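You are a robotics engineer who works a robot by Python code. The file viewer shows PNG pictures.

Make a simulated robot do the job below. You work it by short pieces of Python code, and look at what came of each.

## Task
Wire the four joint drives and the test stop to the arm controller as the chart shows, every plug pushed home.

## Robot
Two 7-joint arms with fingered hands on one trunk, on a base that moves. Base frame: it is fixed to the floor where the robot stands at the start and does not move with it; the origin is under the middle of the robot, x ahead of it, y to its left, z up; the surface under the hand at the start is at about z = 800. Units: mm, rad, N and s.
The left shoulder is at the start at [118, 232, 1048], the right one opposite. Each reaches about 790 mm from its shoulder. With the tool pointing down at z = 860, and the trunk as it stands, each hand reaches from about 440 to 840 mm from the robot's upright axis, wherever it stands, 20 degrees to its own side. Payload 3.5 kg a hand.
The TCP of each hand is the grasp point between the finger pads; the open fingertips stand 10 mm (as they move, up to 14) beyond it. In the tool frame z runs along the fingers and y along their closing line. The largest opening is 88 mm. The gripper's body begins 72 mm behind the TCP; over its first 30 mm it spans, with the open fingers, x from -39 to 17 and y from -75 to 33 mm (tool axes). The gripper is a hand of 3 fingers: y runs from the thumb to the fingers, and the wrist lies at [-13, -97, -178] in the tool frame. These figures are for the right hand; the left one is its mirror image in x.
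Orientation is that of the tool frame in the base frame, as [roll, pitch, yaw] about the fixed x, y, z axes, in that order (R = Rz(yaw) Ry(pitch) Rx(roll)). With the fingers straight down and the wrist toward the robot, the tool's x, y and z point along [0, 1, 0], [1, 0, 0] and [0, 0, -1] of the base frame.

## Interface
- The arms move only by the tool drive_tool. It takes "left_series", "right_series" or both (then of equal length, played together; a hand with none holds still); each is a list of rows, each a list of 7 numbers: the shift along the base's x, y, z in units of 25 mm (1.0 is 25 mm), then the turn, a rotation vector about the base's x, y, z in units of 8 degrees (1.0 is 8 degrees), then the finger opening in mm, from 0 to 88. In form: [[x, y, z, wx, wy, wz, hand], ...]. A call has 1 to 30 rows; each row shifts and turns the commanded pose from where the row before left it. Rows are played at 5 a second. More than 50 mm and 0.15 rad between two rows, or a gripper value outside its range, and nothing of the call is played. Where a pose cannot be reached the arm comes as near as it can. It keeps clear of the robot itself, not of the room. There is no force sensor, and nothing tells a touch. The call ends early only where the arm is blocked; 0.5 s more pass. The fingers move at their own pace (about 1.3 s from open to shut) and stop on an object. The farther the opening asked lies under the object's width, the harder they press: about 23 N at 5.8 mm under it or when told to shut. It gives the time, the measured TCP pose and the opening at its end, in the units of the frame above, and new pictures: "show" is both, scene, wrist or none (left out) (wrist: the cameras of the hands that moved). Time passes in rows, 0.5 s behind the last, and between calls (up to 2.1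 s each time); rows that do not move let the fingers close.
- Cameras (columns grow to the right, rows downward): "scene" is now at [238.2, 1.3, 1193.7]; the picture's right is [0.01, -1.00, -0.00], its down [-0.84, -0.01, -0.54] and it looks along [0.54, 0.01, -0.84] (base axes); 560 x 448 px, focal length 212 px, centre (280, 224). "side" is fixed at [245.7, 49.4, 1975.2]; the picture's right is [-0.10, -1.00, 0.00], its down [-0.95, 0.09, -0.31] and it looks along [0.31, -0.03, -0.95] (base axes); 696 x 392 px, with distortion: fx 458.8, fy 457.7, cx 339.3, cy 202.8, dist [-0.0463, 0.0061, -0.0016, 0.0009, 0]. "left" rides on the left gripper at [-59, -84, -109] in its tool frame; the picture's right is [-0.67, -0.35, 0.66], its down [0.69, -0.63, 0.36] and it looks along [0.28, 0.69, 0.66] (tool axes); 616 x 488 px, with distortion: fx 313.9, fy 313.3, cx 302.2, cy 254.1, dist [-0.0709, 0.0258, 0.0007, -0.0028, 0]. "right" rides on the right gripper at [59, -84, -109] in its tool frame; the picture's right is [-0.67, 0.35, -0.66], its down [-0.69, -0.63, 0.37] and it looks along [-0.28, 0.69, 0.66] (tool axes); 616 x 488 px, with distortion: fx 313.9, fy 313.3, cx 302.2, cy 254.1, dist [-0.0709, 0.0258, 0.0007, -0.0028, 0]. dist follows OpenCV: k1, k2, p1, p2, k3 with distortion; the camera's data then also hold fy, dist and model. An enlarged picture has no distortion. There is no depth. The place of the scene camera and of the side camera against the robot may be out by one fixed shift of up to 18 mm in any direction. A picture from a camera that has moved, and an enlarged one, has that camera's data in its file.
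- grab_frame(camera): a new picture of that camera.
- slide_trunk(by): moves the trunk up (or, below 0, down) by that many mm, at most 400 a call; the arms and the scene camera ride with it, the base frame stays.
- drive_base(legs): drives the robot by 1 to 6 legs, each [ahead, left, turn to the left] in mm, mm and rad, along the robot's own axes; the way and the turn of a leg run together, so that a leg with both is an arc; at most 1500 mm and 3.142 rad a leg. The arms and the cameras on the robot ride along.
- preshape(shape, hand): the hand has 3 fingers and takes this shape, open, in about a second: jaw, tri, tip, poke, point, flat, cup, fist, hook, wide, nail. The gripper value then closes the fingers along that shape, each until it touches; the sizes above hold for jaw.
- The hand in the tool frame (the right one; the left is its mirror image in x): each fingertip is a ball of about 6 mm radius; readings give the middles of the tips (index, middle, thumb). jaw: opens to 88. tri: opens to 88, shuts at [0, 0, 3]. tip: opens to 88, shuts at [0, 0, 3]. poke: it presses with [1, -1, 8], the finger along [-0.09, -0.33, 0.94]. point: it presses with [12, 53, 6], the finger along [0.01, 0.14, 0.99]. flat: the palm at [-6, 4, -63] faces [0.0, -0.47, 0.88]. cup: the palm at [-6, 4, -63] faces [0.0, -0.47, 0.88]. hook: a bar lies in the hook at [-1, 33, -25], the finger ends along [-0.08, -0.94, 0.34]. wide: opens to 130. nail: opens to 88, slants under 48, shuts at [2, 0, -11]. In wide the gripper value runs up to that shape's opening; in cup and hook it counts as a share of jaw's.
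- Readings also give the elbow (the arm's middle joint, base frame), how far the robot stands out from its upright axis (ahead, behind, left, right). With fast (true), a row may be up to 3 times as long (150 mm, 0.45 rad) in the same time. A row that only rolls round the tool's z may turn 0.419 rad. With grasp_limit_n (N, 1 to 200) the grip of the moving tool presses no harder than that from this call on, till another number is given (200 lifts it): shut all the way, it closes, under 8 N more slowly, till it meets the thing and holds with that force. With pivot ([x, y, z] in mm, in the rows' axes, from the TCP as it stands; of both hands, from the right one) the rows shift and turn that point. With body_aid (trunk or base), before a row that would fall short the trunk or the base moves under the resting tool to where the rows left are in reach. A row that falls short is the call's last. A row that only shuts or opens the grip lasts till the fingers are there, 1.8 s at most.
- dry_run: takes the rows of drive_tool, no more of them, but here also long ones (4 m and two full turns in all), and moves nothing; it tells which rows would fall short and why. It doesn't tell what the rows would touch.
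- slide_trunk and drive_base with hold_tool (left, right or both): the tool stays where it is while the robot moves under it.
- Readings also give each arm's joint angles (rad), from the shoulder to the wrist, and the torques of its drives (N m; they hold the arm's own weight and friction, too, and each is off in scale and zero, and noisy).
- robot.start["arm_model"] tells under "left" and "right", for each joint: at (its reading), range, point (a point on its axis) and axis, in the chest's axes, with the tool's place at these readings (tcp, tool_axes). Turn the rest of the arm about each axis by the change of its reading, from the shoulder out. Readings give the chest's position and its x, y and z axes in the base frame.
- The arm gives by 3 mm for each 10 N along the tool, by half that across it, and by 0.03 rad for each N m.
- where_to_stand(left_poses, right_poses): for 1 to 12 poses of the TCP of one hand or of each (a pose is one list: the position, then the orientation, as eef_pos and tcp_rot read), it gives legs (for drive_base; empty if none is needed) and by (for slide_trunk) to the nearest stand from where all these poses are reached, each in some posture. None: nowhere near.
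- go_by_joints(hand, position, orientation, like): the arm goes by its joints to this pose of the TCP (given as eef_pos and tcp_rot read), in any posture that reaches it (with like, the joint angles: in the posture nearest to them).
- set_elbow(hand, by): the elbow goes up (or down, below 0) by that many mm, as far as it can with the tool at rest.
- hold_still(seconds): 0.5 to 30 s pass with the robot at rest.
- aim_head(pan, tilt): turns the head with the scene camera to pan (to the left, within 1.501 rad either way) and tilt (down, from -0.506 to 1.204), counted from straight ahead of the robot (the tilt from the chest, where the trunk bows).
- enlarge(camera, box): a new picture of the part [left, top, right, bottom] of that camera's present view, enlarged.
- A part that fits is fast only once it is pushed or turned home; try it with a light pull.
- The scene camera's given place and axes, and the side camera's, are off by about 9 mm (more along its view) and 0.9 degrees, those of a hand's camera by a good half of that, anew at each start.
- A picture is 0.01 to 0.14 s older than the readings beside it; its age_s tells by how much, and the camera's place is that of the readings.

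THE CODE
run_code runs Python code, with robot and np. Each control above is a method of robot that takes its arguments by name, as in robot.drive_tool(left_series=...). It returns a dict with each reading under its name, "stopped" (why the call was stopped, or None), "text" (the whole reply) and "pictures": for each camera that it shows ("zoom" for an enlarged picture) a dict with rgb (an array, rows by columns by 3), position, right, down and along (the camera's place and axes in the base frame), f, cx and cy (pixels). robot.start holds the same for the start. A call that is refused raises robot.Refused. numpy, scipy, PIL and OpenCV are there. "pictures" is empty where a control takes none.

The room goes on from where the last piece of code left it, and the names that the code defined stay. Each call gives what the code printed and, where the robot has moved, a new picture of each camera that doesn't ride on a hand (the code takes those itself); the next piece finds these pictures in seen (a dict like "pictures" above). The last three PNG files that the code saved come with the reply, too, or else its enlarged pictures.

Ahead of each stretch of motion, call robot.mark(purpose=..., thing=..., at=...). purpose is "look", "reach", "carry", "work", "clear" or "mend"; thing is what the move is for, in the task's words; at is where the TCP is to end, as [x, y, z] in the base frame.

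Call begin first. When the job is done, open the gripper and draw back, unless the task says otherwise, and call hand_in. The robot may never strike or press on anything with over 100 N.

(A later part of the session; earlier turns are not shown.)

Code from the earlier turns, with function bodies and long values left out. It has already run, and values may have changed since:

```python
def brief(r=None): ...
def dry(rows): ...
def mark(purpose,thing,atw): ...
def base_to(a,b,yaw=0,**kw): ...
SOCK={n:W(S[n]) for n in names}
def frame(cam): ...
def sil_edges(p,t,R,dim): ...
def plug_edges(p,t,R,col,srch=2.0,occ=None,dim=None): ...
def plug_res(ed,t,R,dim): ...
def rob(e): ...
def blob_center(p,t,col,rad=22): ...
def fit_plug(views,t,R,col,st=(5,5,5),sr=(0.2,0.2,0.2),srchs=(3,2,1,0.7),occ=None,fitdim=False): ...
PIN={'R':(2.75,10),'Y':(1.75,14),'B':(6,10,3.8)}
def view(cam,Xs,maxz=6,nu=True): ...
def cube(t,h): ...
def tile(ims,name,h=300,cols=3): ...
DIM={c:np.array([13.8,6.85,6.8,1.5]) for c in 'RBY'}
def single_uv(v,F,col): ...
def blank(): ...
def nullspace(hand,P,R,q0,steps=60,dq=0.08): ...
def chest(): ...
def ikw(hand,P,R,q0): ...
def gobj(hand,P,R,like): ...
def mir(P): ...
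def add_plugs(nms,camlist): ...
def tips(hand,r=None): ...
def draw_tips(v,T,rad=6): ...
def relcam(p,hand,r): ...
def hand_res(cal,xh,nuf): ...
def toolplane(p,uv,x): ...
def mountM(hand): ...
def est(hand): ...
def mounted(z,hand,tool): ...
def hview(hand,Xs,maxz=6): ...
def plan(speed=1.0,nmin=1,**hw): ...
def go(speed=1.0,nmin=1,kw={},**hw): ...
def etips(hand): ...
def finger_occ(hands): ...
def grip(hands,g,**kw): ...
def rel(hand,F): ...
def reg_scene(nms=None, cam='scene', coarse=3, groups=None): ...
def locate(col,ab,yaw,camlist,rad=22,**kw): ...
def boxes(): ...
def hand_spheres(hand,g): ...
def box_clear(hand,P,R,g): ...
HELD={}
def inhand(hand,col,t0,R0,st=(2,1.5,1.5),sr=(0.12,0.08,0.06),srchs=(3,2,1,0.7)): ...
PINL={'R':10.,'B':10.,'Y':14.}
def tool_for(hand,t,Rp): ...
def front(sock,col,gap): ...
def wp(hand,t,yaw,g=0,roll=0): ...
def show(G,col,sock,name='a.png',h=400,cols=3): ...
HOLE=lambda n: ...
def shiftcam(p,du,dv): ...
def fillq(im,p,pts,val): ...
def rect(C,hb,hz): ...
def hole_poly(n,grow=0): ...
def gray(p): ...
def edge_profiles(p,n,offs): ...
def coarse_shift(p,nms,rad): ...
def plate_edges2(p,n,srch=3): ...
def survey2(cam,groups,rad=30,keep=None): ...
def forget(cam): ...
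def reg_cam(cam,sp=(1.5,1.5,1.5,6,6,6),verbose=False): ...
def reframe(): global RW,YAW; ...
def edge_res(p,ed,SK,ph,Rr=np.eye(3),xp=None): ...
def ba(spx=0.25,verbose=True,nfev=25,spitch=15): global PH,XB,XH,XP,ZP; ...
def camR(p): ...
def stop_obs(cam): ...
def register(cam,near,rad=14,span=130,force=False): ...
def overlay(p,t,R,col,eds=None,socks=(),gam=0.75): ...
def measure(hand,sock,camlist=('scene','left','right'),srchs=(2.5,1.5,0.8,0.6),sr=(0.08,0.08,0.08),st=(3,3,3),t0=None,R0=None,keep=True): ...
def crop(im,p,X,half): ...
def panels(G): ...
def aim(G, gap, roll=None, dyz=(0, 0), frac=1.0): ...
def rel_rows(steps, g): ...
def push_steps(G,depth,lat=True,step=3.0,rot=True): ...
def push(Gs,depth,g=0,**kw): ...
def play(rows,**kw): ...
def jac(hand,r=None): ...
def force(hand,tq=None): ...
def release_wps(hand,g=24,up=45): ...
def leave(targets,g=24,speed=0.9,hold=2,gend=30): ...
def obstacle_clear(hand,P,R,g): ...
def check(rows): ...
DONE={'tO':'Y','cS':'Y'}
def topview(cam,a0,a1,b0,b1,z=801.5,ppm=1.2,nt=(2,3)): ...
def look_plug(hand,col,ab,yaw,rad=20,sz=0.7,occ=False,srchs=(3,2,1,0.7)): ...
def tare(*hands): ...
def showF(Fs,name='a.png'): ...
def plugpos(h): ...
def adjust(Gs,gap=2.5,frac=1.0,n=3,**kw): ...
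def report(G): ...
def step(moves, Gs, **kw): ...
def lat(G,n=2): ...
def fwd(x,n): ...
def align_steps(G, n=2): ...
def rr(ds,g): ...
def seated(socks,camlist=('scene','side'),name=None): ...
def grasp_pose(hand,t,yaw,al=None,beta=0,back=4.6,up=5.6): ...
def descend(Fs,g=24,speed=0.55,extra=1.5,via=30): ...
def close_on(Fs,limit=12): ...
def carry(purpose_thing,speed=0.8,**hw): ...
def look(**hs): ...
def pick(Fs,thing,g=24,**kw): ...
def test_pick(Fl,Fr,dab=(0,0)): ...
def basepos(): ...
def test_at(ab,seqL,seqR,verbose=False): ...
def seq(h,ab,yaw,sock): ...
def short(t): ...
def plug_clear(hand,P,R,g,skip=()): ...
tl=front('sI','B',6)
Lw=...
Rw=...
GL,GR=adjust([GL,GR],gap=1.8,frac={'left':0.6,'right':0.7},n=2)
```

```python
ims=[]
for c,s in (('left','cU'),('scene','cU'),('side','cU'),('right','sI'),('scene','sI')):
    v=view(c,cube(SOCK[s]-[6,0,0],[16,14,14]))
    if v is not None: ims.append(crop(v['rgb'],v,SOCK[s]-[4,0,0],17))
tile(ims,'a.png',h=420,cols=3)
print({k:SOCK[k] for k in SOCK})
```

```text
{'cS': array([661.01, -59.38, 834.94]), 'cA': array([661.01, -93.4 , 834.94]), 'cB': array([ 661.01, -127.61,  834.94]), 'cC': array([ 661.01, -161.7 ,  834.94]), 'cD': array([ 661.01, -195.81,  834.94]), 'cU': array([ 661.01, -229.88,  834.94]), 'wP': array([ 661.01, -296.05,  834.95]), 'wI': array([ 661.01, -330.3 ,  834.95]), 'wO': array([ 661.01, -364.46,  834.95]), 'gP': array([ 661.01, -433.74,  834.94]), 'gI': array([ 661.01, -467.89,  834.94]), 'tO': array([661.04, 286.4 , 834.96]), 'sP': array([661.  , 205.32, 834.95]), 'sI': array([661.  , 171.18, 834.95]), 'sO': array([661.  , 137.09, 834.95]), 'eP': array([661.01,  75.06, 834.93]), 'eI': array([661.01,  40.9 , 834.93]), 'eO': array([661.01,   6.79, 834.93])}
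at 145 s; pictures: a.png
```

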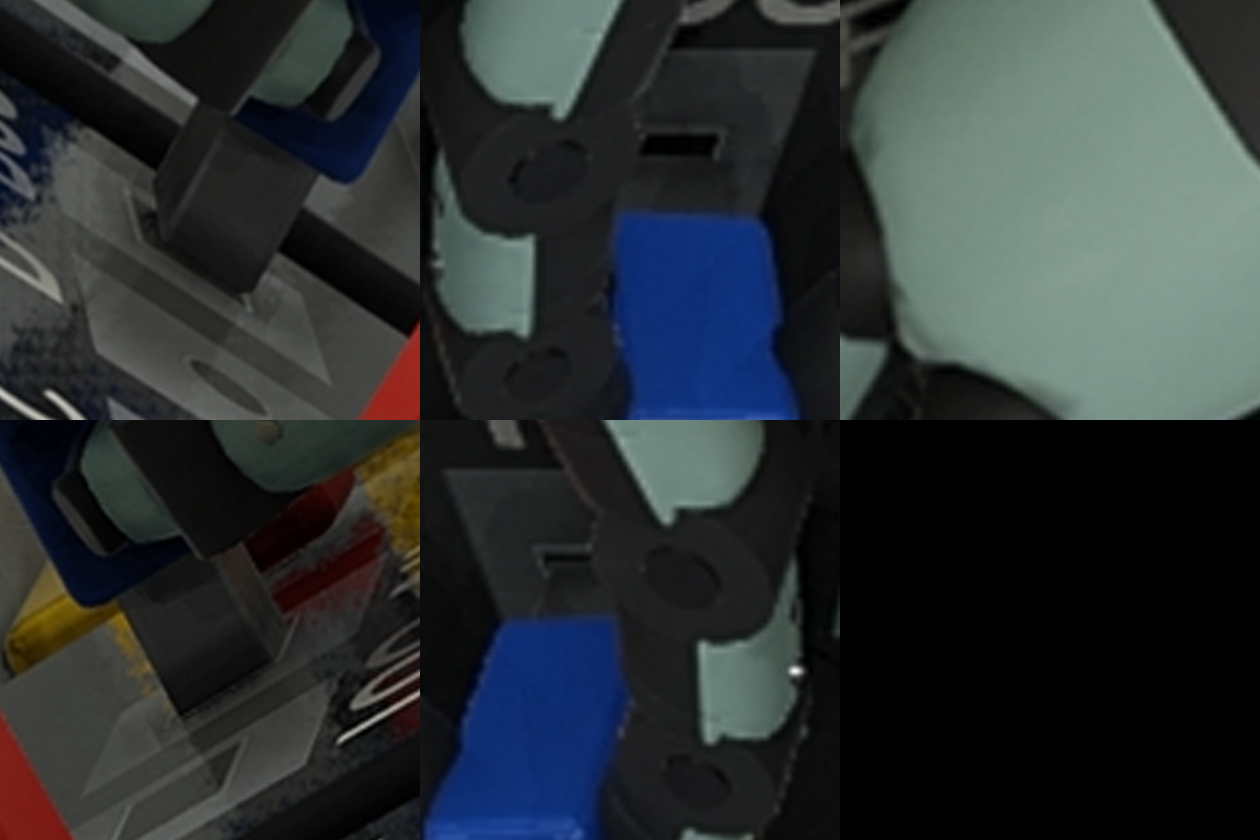

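```python
PINL['B']=12.0; PIN['B']=(6,12.0,4.1)
for G in (GL,GR): G['err']=G['err']+[1.7,0,0]; G['tip']=G['tip']+G['R'][:,0]*1.7
mark('work','blue plugs into SHOULDER IN and CONTROLLER BUS',est('left')[0]+[12,0,0])
GL,GR=step({'left':fwd(3,2),'right':[np.array([-2.2,0,0.2]),np.array([-0.8,0.3,0.2])]},[GL,GR])
```

```text
read-cmd {'left': [-16.5, -54.7, -0.3], 'right': [-28.7, -52.4, -0.5]}
left sI tip-socket [2.52 0.32 0.23] +- [0.1  0.3  0.29] rpy [-1.51  0.04  1.96] +- [1.41 0.58 0.54] n [5, 4, 2] rms 0.29
   in hand [ 2.59 -0.3   6.06] [ 1.35 -1.88  0.44] tool [634.42 170.51 841.02] vs read [ 0.42  0.3  -0.54] [('scene', ['tO', 'sP', 'sI', 'sO', 'eP']), ('left', ['sP', 'sI', 'sO']), ('right', ['sP', 'sI', 'sO', 'eP'])]
   F [ 2.75  0.14 -0.6 ] g 11.7 tips on plug [[-8.0, -10.7, 3.0], [5.4, -11.6, 3.6], [-3.5, 10.4, 3.8]]
right cU tip-socket [-1.4   2.25  0.88] +- [0.09 0.34 0.27] rpy [-3.18  1.72  5.08] +- [1.19 0.52 0.59] n [5, 5, 4] rms 0.35
   in hand [-5.37 -0.15  6.82] [-4.7  -0.96  0.65] tool [ 627.89 -230.38  843.07] vs read [ 0.44 -0.46 -0.85] [('scene', ['tO', 'sP', 'sI', 'sO', 'eP', 'cB', 'cC', 'cD', 'cU', 'wP', 'wI']), ('left', ['sP', 'sI', 'sO', 'cB', 'cC', 'cD', 'cU', 'wP']), ('right', ['sP', 'sI', 'sO', 'eP', 'cD', 'cU'])]
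   F [-0.33  1.09 -1.96] g 9.2 tips on plug [[-10.8, 10.2, 3.9], [3.9, 10.7, 4.4], [-4.9, -11.4, 3.5]]
at 146 s; pictures: scene, side, a.png
```

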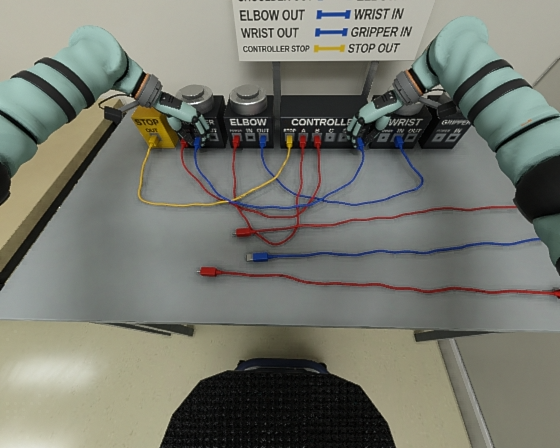

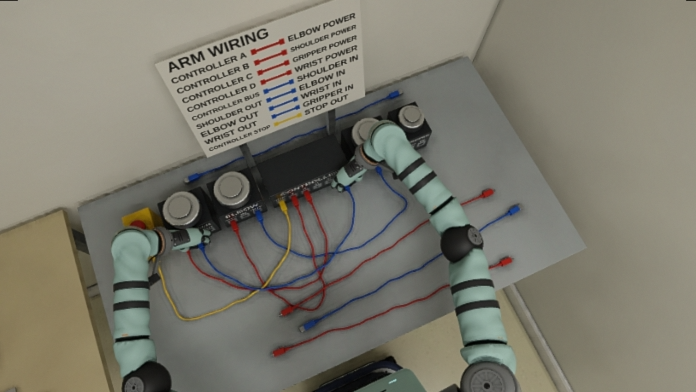

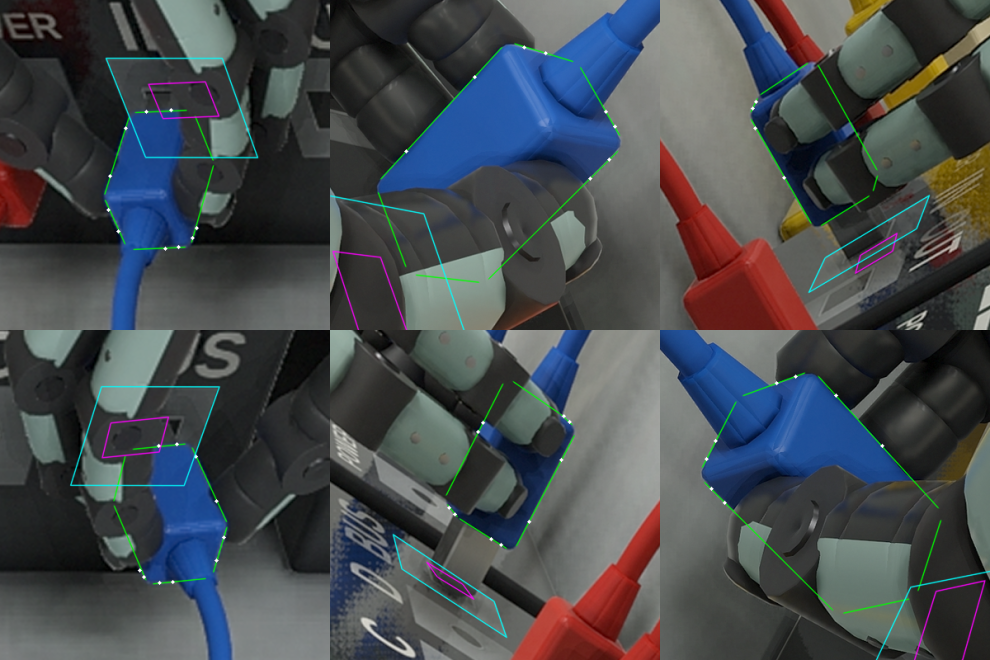

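```python
GR,=adjust([GR],gap=1.5,frac=0.8,n=2)
```

```text
read-cmd {'left': [-16.4, -54.7, -0.4], 'right': [-29.0, -52.8, -1.0]}
right cU tip-socket [-2.15  0.38 -0.46] +- [0.11 0.34 0.28] rpy [-0.62  0.32  2.55] +- [1.18 0.53 0.59] n [5, 4, 4] rms 0.29
   in hand [-5.57  0.03  7.01] [-4.76 -0.98  1.86] tool [ 626.66 -231.2   841.04] vs read [-0.06 -0.51 -0.64] [('scene', ['cB', 'cC', 'cD', 'cU', 'wP', 'wI']), ('left', ['cB', 'cC', 'cD', 'cU', 'wP']), ('right', ['cD', 'cU'])]
   asked [-0.39 -0.29 -1.72] tool miss [-0.83 -0.54 -0.31] F [-0.54  0.81 -0.81] g 9.2 tips on plug [[-10.8, 10.2, 4.1], [3.9, 10.4, 4.6], [-5.4, -11.5, 3.7]]
at 147 s; pictures: scene, side, a.png
```

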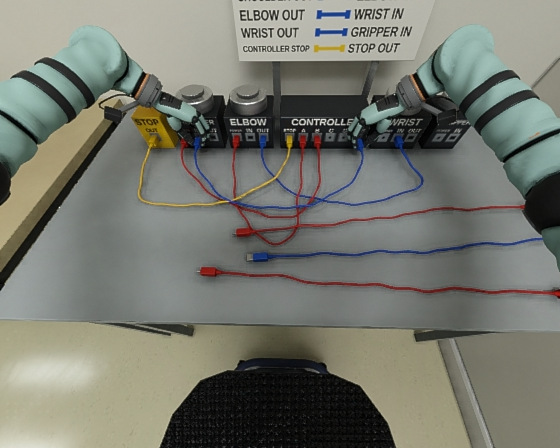

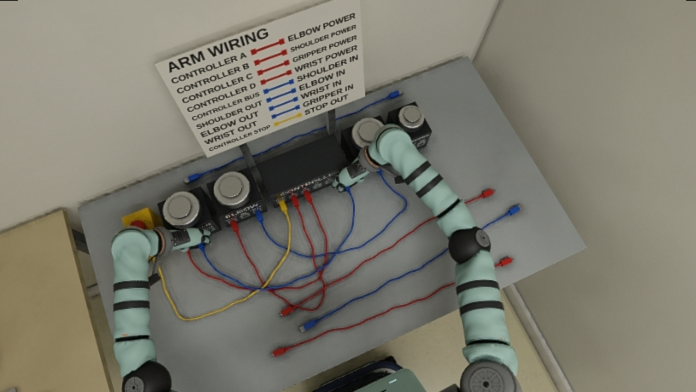

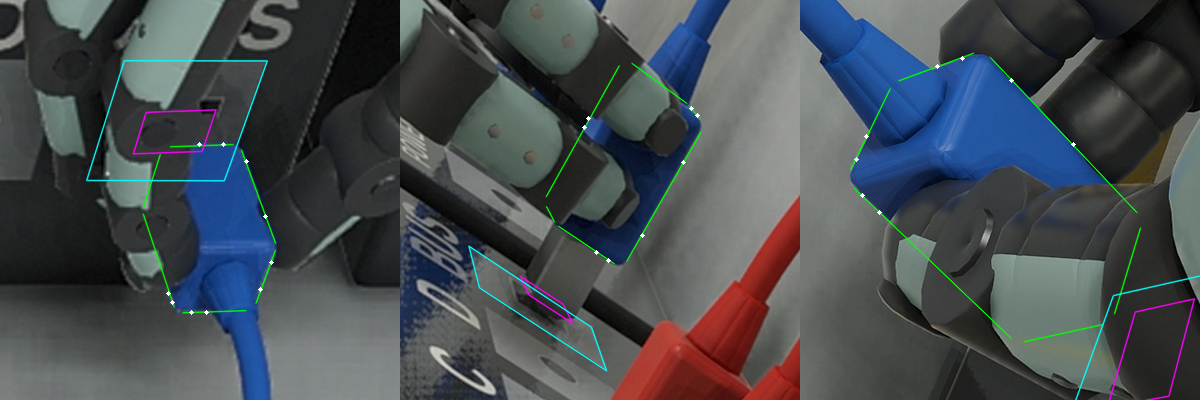

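```python
GL,GR=step({'right':[np.array([0.6,-0.3,0.45])]+fwd(4.8,3)},[GL,GR])
```

```text
read-cmd {'left': [-16.5, -54.7, -0.4], 'right': [-30.9, -52.5, -0.8]}
left sI tip-socket [2.67 0.41 0.27] +- [0.1 0.3 0.3] rpy [-1.4   0.01  2.05] +- [1.45 0.59 0.53] n [5, 4, 2] rms 0.34
   in hand [ 2.72 -0.27  6.04] [ 1.44 -1.91  0.54] tool [634.44 170.6  841.02] vs read [ 0.37  0.35 -0.44] [('scene', ['tO', 'sP', 'sI', 'sO', 'eP']), ('left', ['sP', 'sI', 'sO']), ('right', ['tO', 'sP', 'sI', 'sO', 'eP'])]
   F [ 2.26  0.06 -0.4 ] g 11.8 tips on plug [[-8.2, -10.6, 3.0], [5.3, -11.5, 3.6], [-3.6, 10.5, 3.8]]
right cU tip-socket [ 1.28 -0.23  0.12] +- [0.09 0.34 0.27] rpy [-0.31 -0.68  2.35] +- [1.1  0.55 0.61] n [5, 3, 4] rms 0.37
   in hand [-4.89 -0.42  6.7 ] [-4.48 -2.03  1.61] tool [ 630.79 -231.27  840.96] vs read [ 0.59 -0.58 -1.42] [('scene', ['tO', 'sP', 'sI', 'sO', 'eP', 'cB', 'cC', 'cD', 'cU', 'wP', 'wI']), ('left', ['sP', 'sI', 'sO', 'cB', 'cC', 'cD', 'cU']), ('right', ['tO', 'sP', 'sI', 'sO', 'eP', 'cU'])]
   F [ 1.27  0.61 -1.91] g 8.5 tips on plug [[-10.5, 10.1, 4.2], [4.8, 11.3, 4.0], [-5.1, -11.2, 3.8]]
at 148 s; pictures: scene, side, a.png
```

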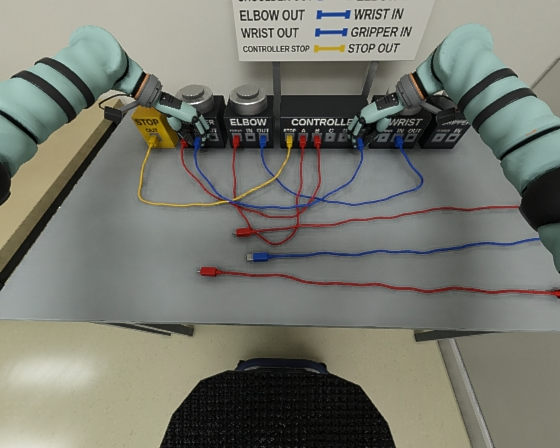

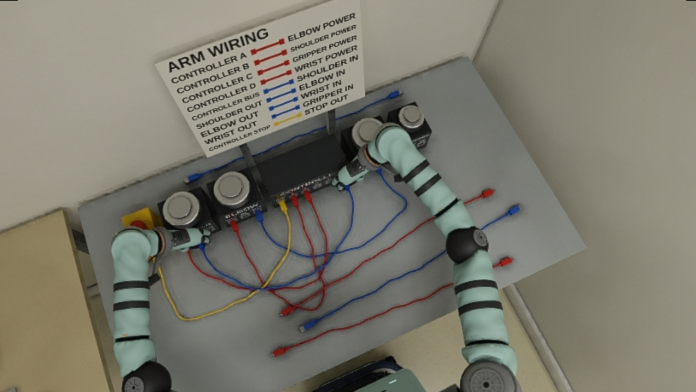

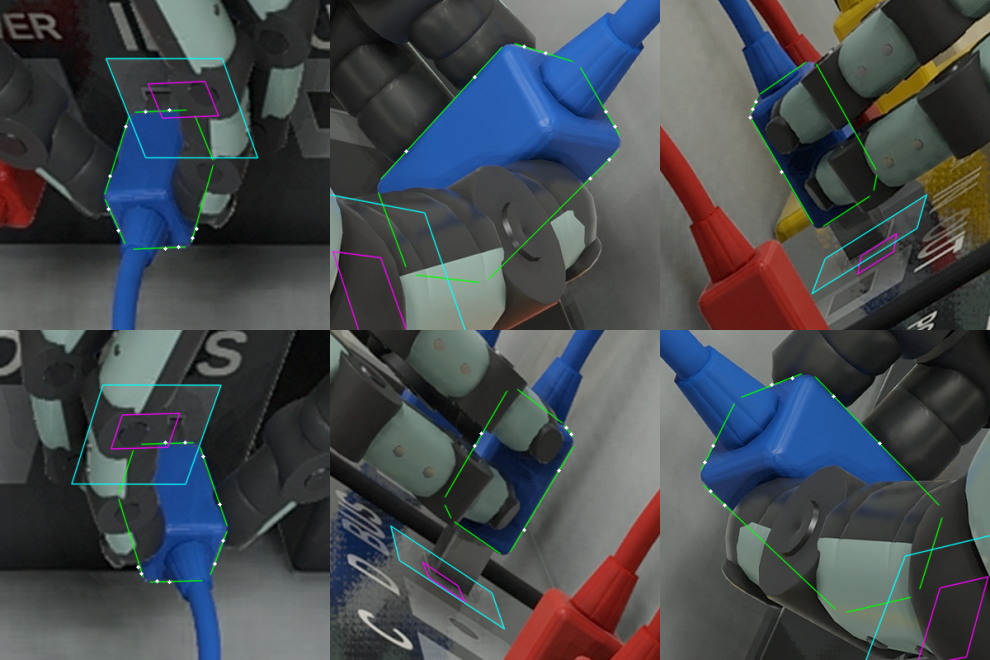

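```python
GL,GR=step({'left':[np.array([15.5,2.3,-1.2])/6]*6,'right':[np.array([17.0,-1.2,-1.2])/6]*6},[GL,GR],grasp_limit_n=200)
```

```text
read-cmd {'left': [-21.3, -54.0, 0.7], 'right': [-32.5, -51.3, 0.7]}
left sI tip-socket [11.76  0.45  0.32] +- [0.1  0.31 0.32] rpy [-1.3  -0.31 -0.13] +- [1.48 0.61 0.55] n [5, 4, 2] rms 0.33
   in hand [1.57 0.84 5.95] [ 1.59 -1.98 -1.31] tool [644.62 172.77 840.86] vs read [-0.07 -0.47 -0.53] [('scene', ['tO', 'sP', 'sI', 'sO', 'eP']), ('left', ['sP', 'sI', 'eP']), ('right', ['sO', 'eP'])]
   F [10.33  2.81 -1.16] g 9.9 tips on plug [[-5.5, -9.1, 2.9], [6.8, -10.2, 3.6], [-4.0, 10.6, 3.5]]
right cU tip-socket [11.96 -0.27 -0.02] +- [0.08 0.3  0.23] rpy [ 0.39  0.46 -0.33] +- [1.03 0.47 0.54] n [5, 3, 4] rms 0.29
   in hand [-0.9   0.45  6.23] [-3.81 -1.02 -1.52] tool [ 645.49 -230.92  841.19] vs read [-0.12 -0.24 -1.44] [('scene', ['tO', 'sP', 'sI', 'sO', 'eP', 'cB', 'cC', 'cD', 'cU', 'wP', 'wI']), ('left', ['sP', 'sI', 'eP', 'cB', 'cC', 'cD', 'cU', 'wP']), ('right', ['sO', 'eP', 'cB', 'cU', 'wP'])]
   F [18.81 -3.05 -3.87] g 7.4 tips on plug [[-5.4, 10.7, 1.7], [7.3, 10.7, 3.8], [-3.6, -10.7, 2.9]]
at 149 s; pictures: scene, side, a.png
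```

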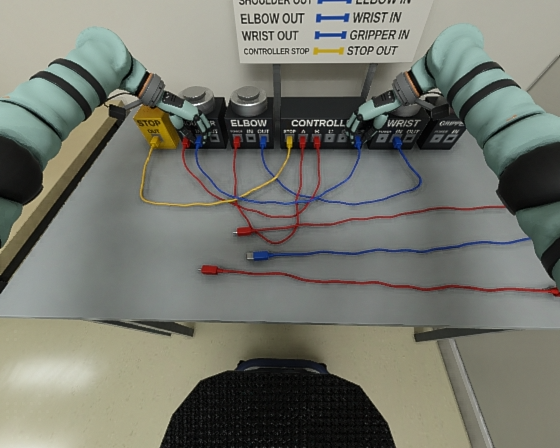

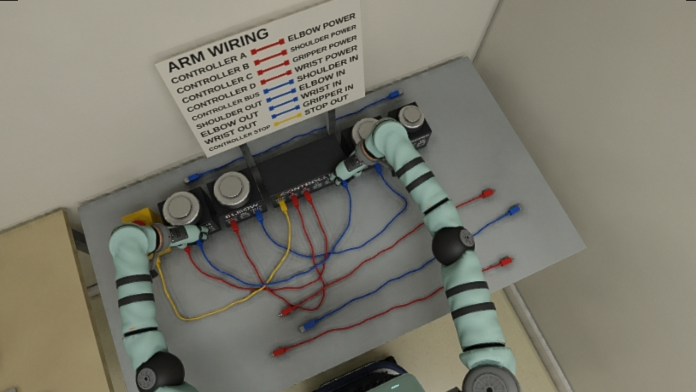

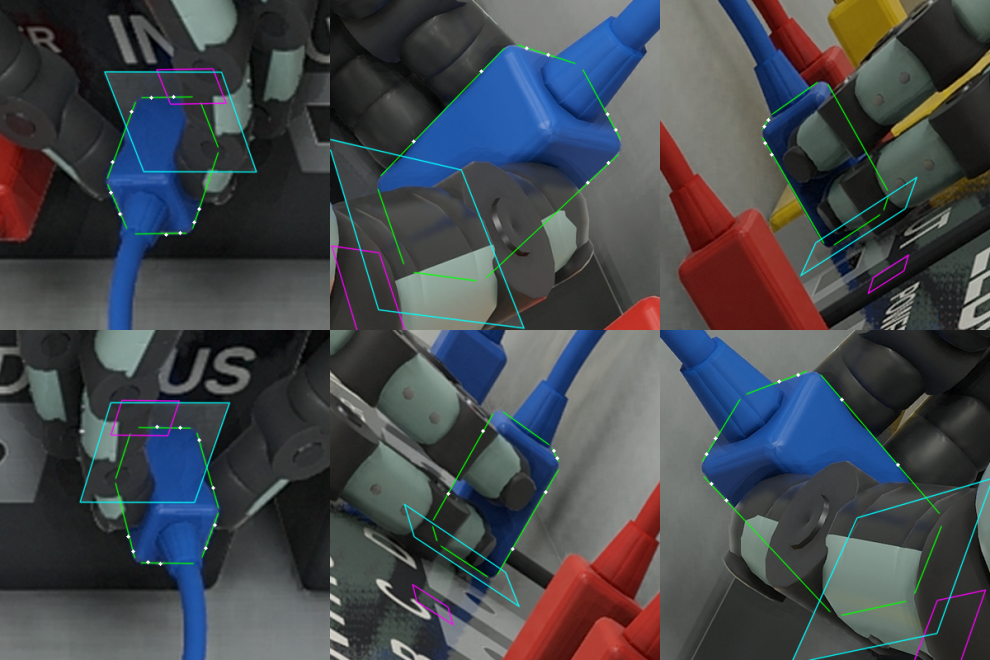

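```python
GL,GR=step({'left':[np.array([-7.8,-1.3,0.6])/3]*3,'right':[np.array([-8.2,1.2,0.9])/3]*3},[GL,GR])
seated(['sP'],('right','left','scene'),'b.png')
```

```text
read-cmd {'left': [-15.0, -53.1, -0.0], 'right': [-27.4, -52.0, -1.3]}
left sI tip-socket [11.75  0.39  0.25] +- [0.1  0.31 0.32] rpy [-1.68 -0.68 -0.1 ] +- [1.51 0.64 0.55] n [5, 4, 1] rms 0.25
   in hand [3.06 0.7  5.72] [ 1.2  -2.44 -1.31] tool [643.17 172.5  840.27] vs read [-0.07 -0.33 -0.96] [('scene', ['tO', 'sP', 'sI', 'sO', 'eP']), ('left', ['sP', 'sI', 'eP']), ('right', ['sO', 'eP'])]
   F [ 2.31 -0.18 -3.44] g 9.9 tips on plug [[-7.0, -9.3, 2.5], [6.9, -9.6, 3.5], [-3.6, 11.2, 3.4]]
right cU tip-socket [11.97 -0.29  0.07] +- [0.09 0.34 0.26] rpy [ 0.61 -0.54 -0.48] +- [1.4  0.53 0.61] n [5, 2, 4] rms 0.28
   in hand [-3.07  0.15  6.16] [-3.49 -1.97 -1.31] tool [ 643.33 -230.56  840.57] vs read [ 0.8  -0.46 -0.97] [('scene', ['tO', 'sP', 'sI', 'sO', 'eP', 'cB', 'cC', 'cD', 'cU', 'wP', 'wI']), ('left', ['sP', 'sI', 'eP', 'cB', 'cC', 'cD', 'cU', 'wP', 'wI']), ('right', ['sO', 'eP', 'cB', 'cU', 'wP'])]
   F [-1.56  0.31 -3.17] g 7.1 tips on plug [[-8.1, 10.9, 3.3], [5.9, 10.3, 4.4], [-5.0, -10.6, 3.2]]
sP gap 0.85 +- 0.1 [ 0.43 -0.58] [ 3.   -1.21 -0.81] [0, 6, 4] 0.4
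at 150 s; pictures: scene, side, a.png, b.png
```

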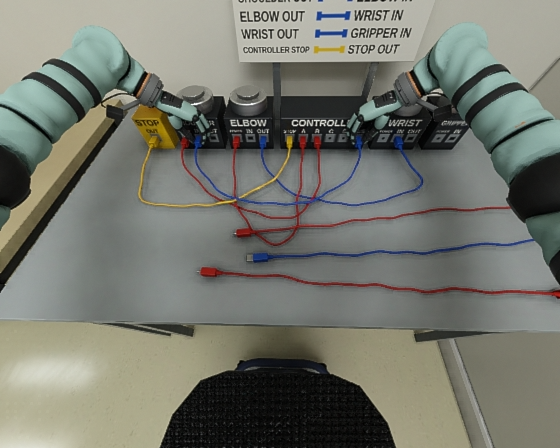

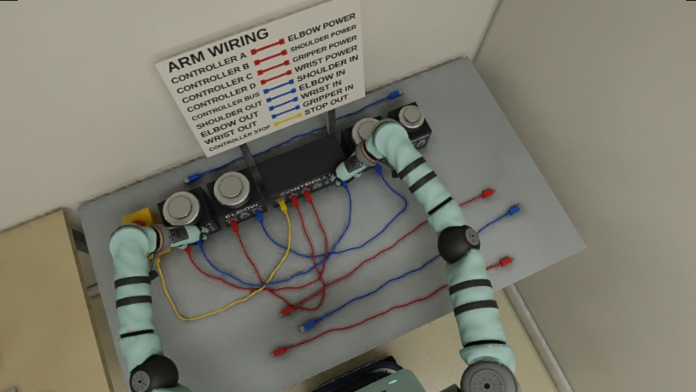

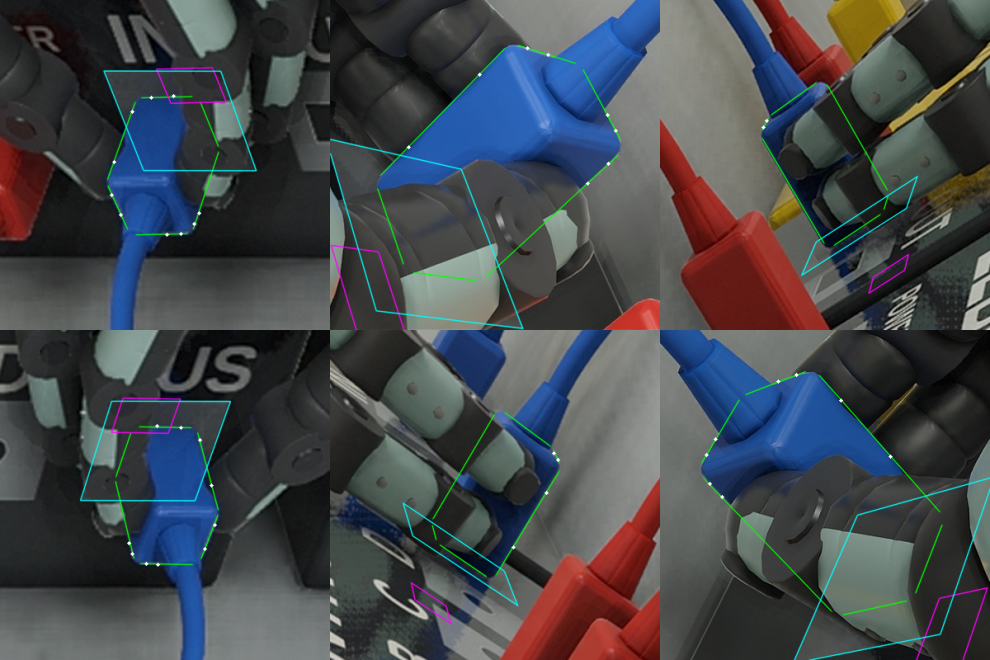

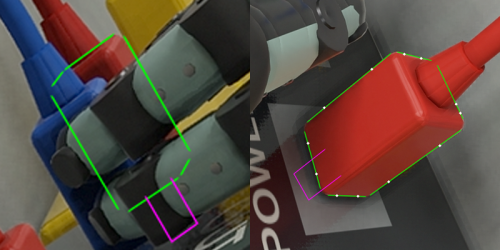

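```python
GL,GR=step({'left':[np.array([-2.6,-0.3,0.3])/2]*2,'right':[np.array([-0.6,0,0.2])/2]*2},[GL,GR])
```

```text
read-cmd {'left': [-14.5, -53.6, -0.9], 'right': [-26.9, -51.8, -1.6]}
left sI tip-socket [11.58  0.28  0.36] +- [0.09 0.3  0.32] rpy [-0.54 -2.04 -0.92] +- [1.53 0.62 0.53] n [5, 4, 2] rms 0.33
   in hand [4.77 0.61 5.63] [ 2.4  -3.83 -2.31] tool [641.32 172.61 839.51] vs read [ 0.19  0.59 -1.14] [('scene', ['tO', 'sP', 'sI', 'sO', 'eP']), ('left', ['sP', 'sI', 'eP']), ('right', ['sI', 'sO', 'eP'])]
   F [-3.38 -1.26 -3.2 ] g 9.9 tips on plug [[-7.0, -10.0, 2.9], [5.5, -9.5, 3.3], [-2.9, 10.4, 3.6]]
right cU tip-socket [11.92 -0.28  0.08] +- [0.09 0.34 0.27] rpy [ 0.11 -0.86 -0.5 ] +- [1.42 0.54 0.61] n [5, 2, 4] rms 0.3
   in hand [-3.09  0.07  6.21] [-4.01 -2.34 -1.27] tool [ 643.27 -230.47  840.49] vs read [ 0.82 -0.5  -1.  ] [('scene', ['tO', 'sP', 'sI', 'sO', 'eP', 'cB', 'cC', 'cD', 'cU', 'wP', 'wI']), ('left', ['sP', 'sI', 'eP', 'cB', 'cC', 'cD', 'wP', 'wI']), ('right', ['sI', 'sO', 'eP', 'cB', 'cU', 'wP'])]
   F [-1.34  1.   -3.8 ] g 6.8 tips on plug [[-7.6, 9.4, 3.6], [5.9, 10.4, 4.6], [-5.0, -10.5, 3.2]]
at 151 s; pictures: scene, side, a.png
```

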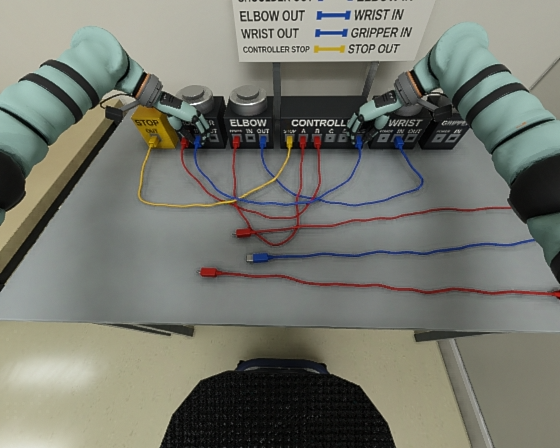

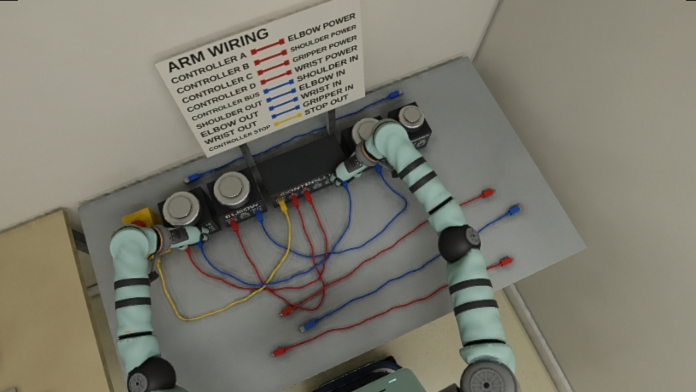

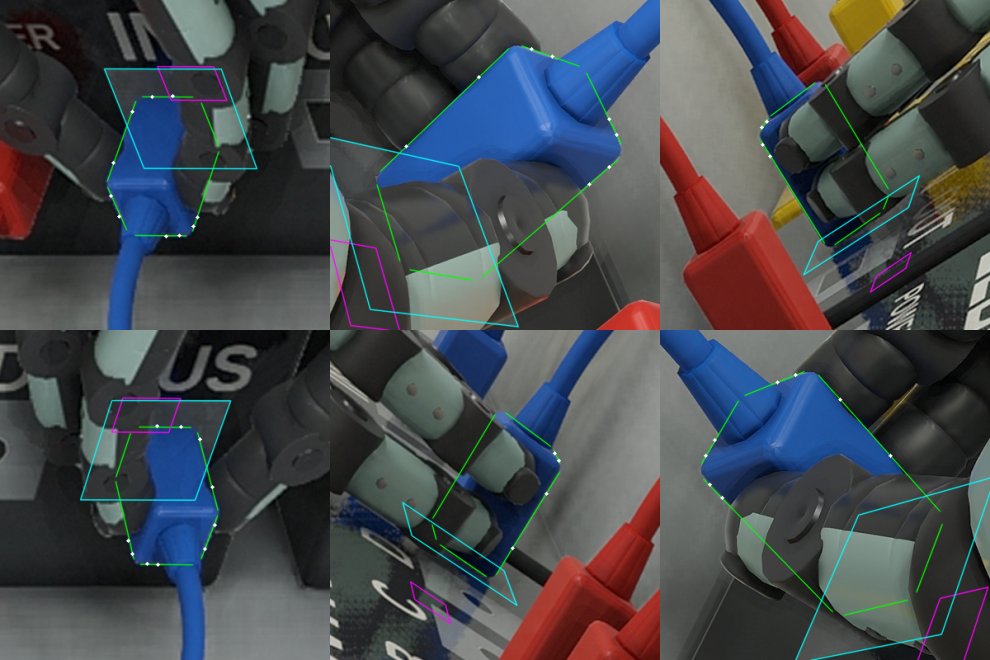

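```python
DONE.update(sI='B',cU='B')
Fl=locate('R',(397,35),np.radians(92),['scene','side']); Fr=locate('R',(466,-574),np.radians(-90),['side'])
tgt=np.array([-50,-200.]); d=np.r_[tgt-basepos(),0]
hov={}
for h,F in (('left',Fl),('right',Fr)):
    P,R=grasp_pose(h,F['t'],F['yaw']); hov[h]=[(P+[0,0,90]-d,R,26)]
rows=leave(hov,g={'left':18,'right':20}); txt=dry(rows); print(len(rows['left']),txt.split('\n')[0],check(rows))
showF([Fl,Fr])
```

```text
R [397.02  33.52 805.69] 96.8 ['scene', 'side'] [4, 3] 0.22
R [ 467.51 -576.06  805.91] -89.5 ['side'] [5] 0.22
17 every row is in reach {'left': (np.float64(-3.9), 0), 'right': (np.float64(2.1), 0), 'hands': 328, 'span': 605}
Traceback (most recent call last):
  File "code131", line 9, in <module>
    showF([Fl,Fr])
    ~~~~~^^^^^^^^^
  File "code70", line 19, in showF
    out.append(overlay(q,F['t'],F['R'],F['col'],F['eds'][0]))
                                       ~^^^^^^^
KeyError: 'col'
at 151 s; pictures: scene, side, 1943_zoom.png, 1945_zoom.png, 1946_zoom.png
```

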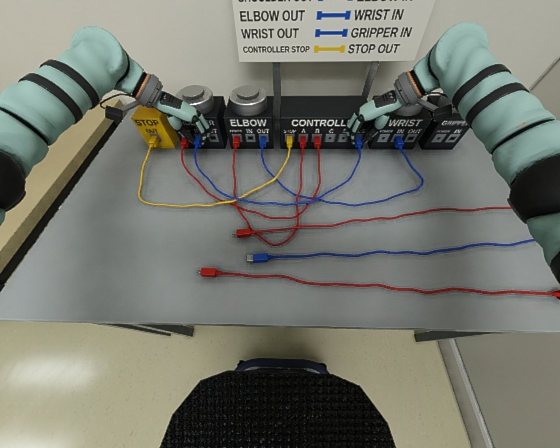

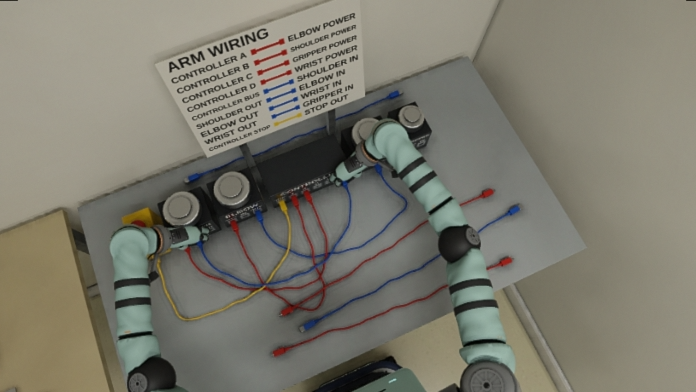

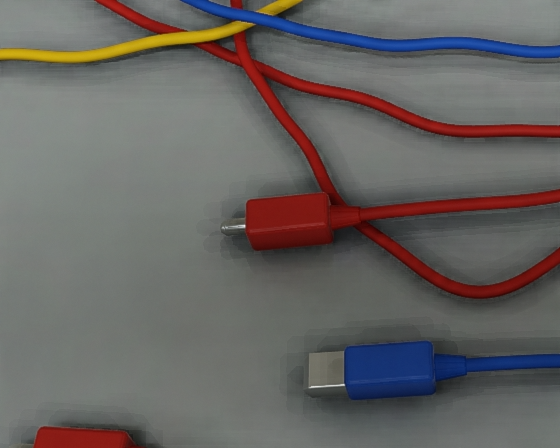

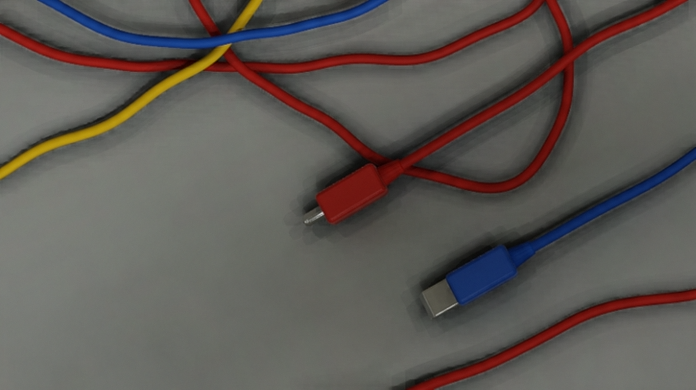

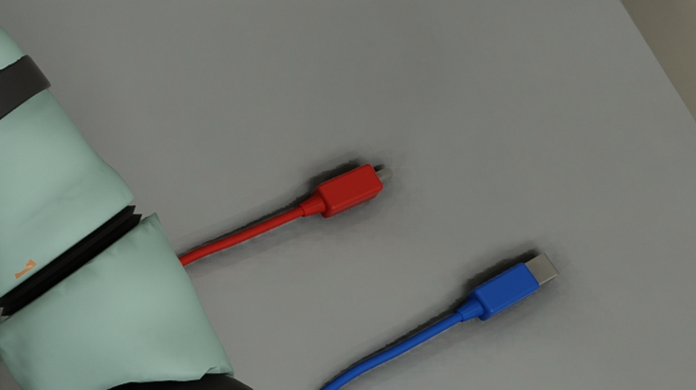

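```python
mark('clear','blue cable CONTROLLER BUS - SHOULDER IN',hov['left'][0][0]); play(rows)
mark('reach','red cable for CONTROLLER C - GRIPPER POWER',hov['left'][0][0]+d); base_to(*tgt); brief()
seated(['sP','sI','cU'],('scene','side'),'b.png')
Fl=look_plug('left','R',Fl['t'],Fl['yaw'],rad=0); Fr=look_plug('right','R',Fr['t'],Fr['yaw']); showF([Fl,Fr])
```

```text
read-cmd {'left': [-16.3, -54.0, -0.5], 'right': [-28.3, -50.1, -1.2]}
left [395.96  26.01 902.4 ] g 26.7 q [ 1.44  1.43 -0.91  2.51  1.79 -2.06  2.16] elb [ 228.6   285.16 1072.  ]
right [ 470.24 -571.3   902.8 ] g 24.2 q [ 0.99  1.78 -0.64  2.13  1.59 -1.29  1.17] elb [ 136.13 -723.31 1100.  ]
base [ -46.87 -202.82] 0.03 t 157.9 stopped None
sP gap 1.1 +- 0.16 [ 0.24 -0.37] [ 1.86 -0.82 -0.16] [6, 5] 0.47
sI gap 0.82 +- 0.16 [ 0.32 -0.26] [-1.42 -1.03 -0.77] [6, 5] 0.34
cU gap 0.24 +- 0.16 [-0.07 -0.04] [ 1.58 -0.14 -0.16] [5, 5] 0.4
left R [397.38  32.9  806.61] 96.9 [5] 0.44 sd [0.19 0.28 0.55] hand off [-2.95 -1.5  89.98]
right R [ 467.8  -573.87  806.32] -89.9 [6] 0.32 sd [0.22 0.21 0.51] hand off [ 0.93 -1.25 89.23]
at 158 s; pictures: scene, side, b.png, a.png
```

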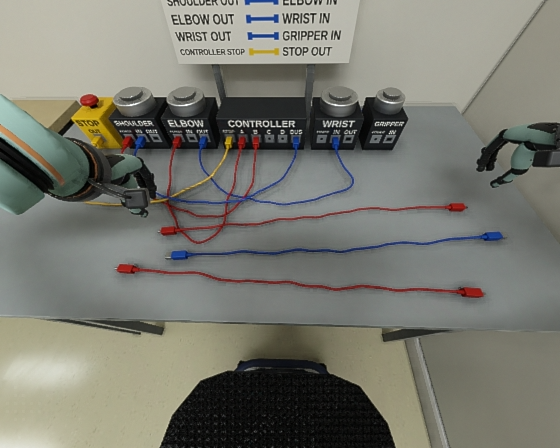

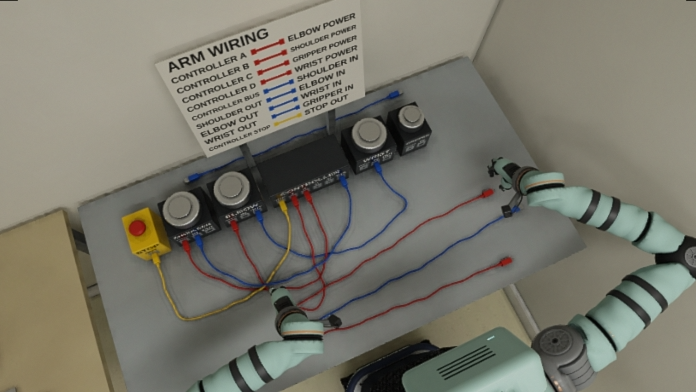

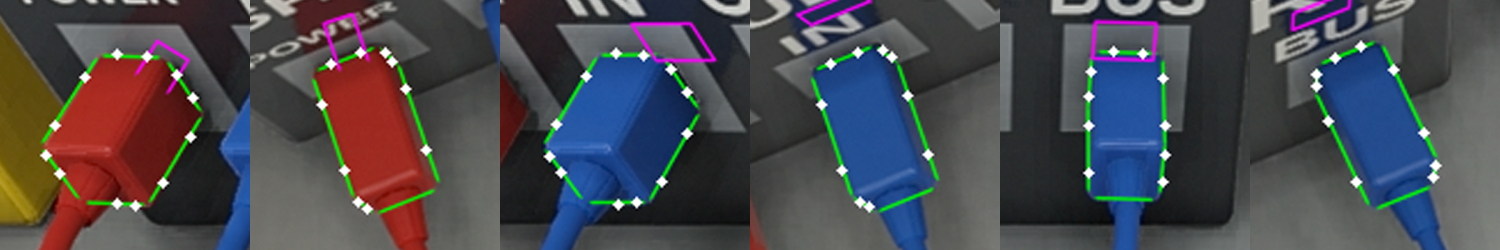

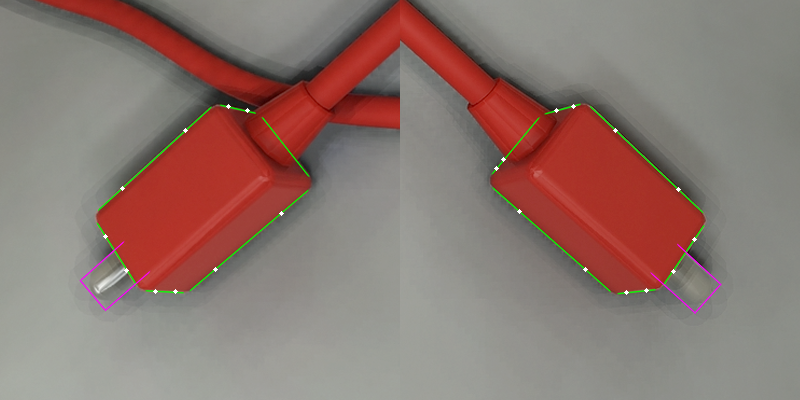

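```python
Fl['kw']=dict(up=6.2,back=4.4); Fr['kw']=dict(up=5.0,back=4.6)
F2=pick({'left':Fl,'right':Fr},'red cable for CONTROLLER C - GRIPPER POWER',g=24); brief()
```

```text
every row is in reach {'left': (np.float64(219.5), 4), 'right': (np.float64(162.6), 3), 'hands': 399, 'span': 602}
read-cmd {'left': [-17.2, -206.3, 1.5], 'right': [-26.9, -206.4, -3.1]}
left R [398.38  34.82 806.65] 97.3 [5] 0.26 sd [0.25 0.32 0.41] hand off [0.43 1.64 3.58]
right R [ 468.64 -575.82  806.13] -90.0 [4] 0.31 sd [0.44 0.31 0.55] hand off [-0.49  0.33 -0.06]
read-cmd {'left': [-16.2, -206.8, 1.8], 'right': [-27.6, -205.5, -1.6]}
left in hand [3.89 0.83 5.88] roll,pitch,yaw [0.41 0.76 3.82] [2] 0.82 sd [0.64 0.54 0.77] [2.76 2.14 2.69]
   g 10.7 force [-0.88 -0.69 -5.03] tips on plug [[-10.1, -11.9, 2.3], [3.5, -11.2, 2.9], [-5.4, 9.8, 3.1]]
right in hand [-2.99 -0.94  7.32] roll,pitch,yaw [-0.91  0.97 -5.86] [4] 0.2 sd [0.48 0.32 0.56] [2.13 1.76 1.69]
   g 11.6 force [ 0.32 -0.14 -0.35] tips on plug [[-8.7, 9.7, 3.5], [5.7, 8.8, 5.1], [-3.9, -12.4, 4.2]]
left [401.01  29.5  812.7 ] g 10.7 q [ 1.19  1.33 -1.01  2.49  1.39 -1.98  2.16] elb [ 229.26  285.88 1013.9 ]
right [ 468.72 -570.17  812.8 ] g 11.6 q [ 0.83  1.66 -0.71  2.14  1.25 -1.17  1.29] elb [ 147.44 -727.67 1060.4 ]
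base [ -46.91 -202.6 ] 0.03 t 162.1 stopped None
at 162 s; pictures: scene, side, a.png
```

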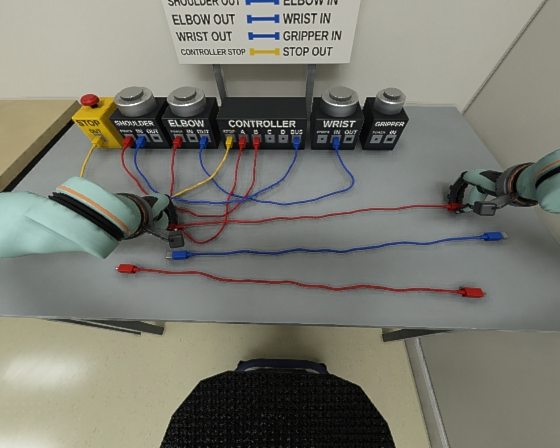

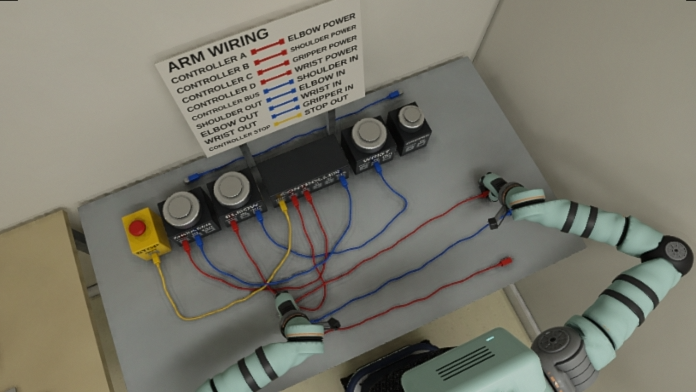

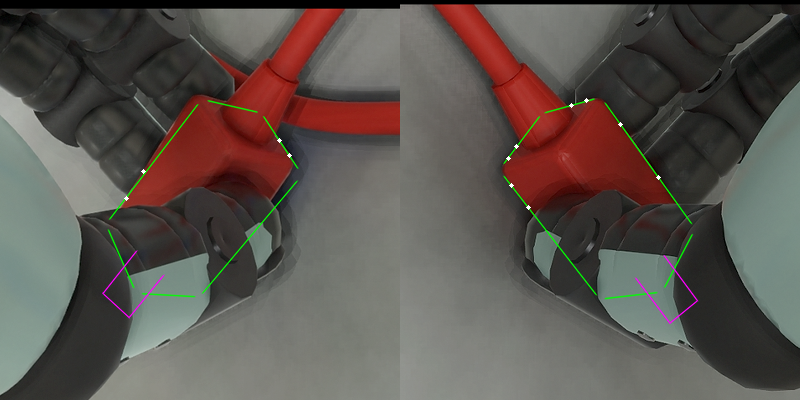

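```python
pl,pr=plugpos('left'),plugpos('right')
tl=front('cC','R',6); tr_=front('gP','R',6)
mark('carry','red cable CONTROLLER C - GRIPPER POWER',wp('left',tl,0)[0])
w={}
for h,s in (('left',-1),('right',1)):
    P,R=est(h); w[h]=[(P+[1,s*2,14],R,0),(P+[8,s*10,45],R,0)]
go(0.7,**w)
Gs=[inhand(h,'R',HELD[h]['t'],HELD[h]['R'],st=(2,2,2),sr=(0.05,0.06,0.12)) for h in ('left','right')]
for G in Gs: G['col']='R'
showF(Gs)
```

```text
read-cmd {'left': [-17.9, -208.2, -1.5], 'right': [-25.7, -205.4, -0.8]}
left err [-1.64 -1.34 -3.33] [-0.04  0.38 -0.11] g 10.6 q567 [1.599, -2.056, 2.192]
right err [1.97 0.08 0.81] [ 0.02  0.04 -0.01] g 11.1 q567 [1.424, -1.299, 1.265]
left in hand [4.01 1.21 6.13] roll,pitch,yaw [0.31 1.31 8.73] [3] 0.11 sd [0.62 0.58 0.81] [2.63 2.48 2.39]
right in hand [-3.21 -1.33  7.3 ] roll,pitch,yaw [-1.68 -0.14 -5.97] [4] 0.19 sd [0.63 0.4  0.75] [2.19 2.26 2.16]
at 163 s; pictures: scene, side, a.png
```

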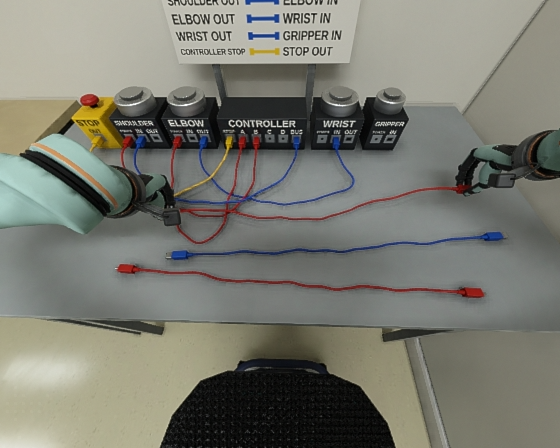

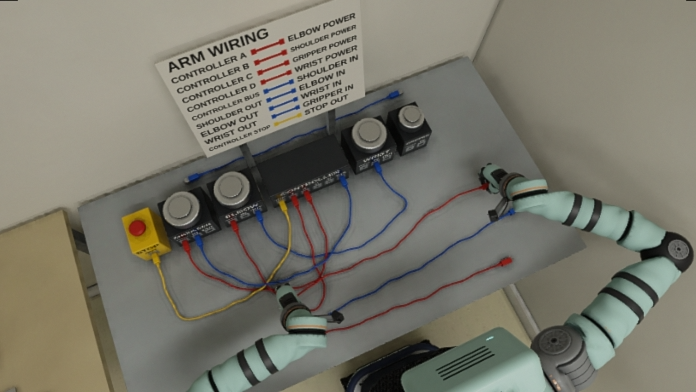

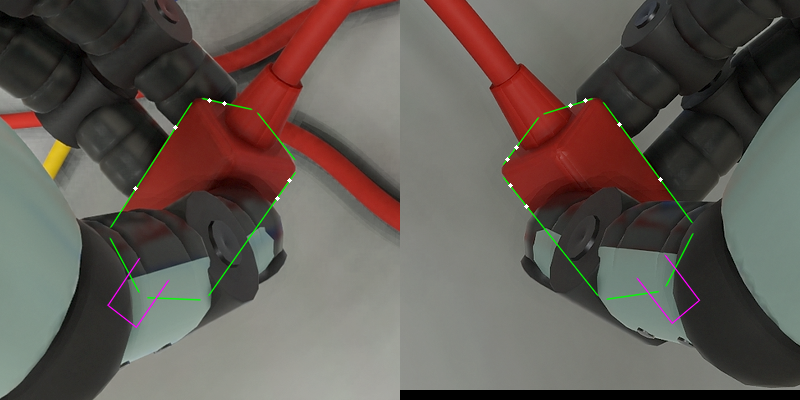

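```python
p=plugpos('left')
ims=[frame('left')['rgb'],view('scene',cube(p,[50,70,50]))['rgb'],view('right',cube(p,[50,50,50]))['rgb'],view('side',cube(p,[70,70,50]))['rgb']]
tile(ims,'a.png',h=460,cols=2)
```

```text
Traceback (most recent call last):
  File "code135", line 3, in <module>
    ims=[frame('left')['rgb'],view('scene',cube(p,[50,70,50]))['rgb'],view('right',cube(p,[50,50,50]))['rgb'],view('side',cube(p,[70,70,50]))['rgb']]
                                                                      ~~~~~~~~~~~~~~~~~~~~~~~~~~~~~~~~^^^^^^^
TypeError: 'NoneType' object is not subscriptable
at 163 s; pictures: 1990_zoom.png
```

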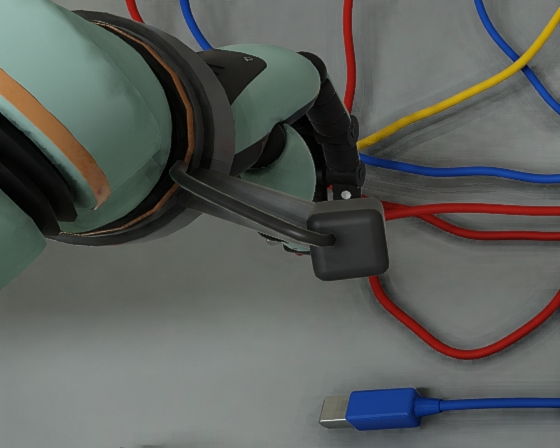

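```python
vs=[view('left',cube(p+[0,-15,-20],[45,45,25])),view('side',cube(p,[70,70,50])),view('right',cube(p,[10,10,10]))]
ims=[frame('left')['rgb']]+[v['rgb'] for v in vs if v is not None]
tile(ims,'a.png',h=460,cols=2); print(p)
```

```text
[408.4   23.6  849.28]
at 163 s; pictures: a.png
```

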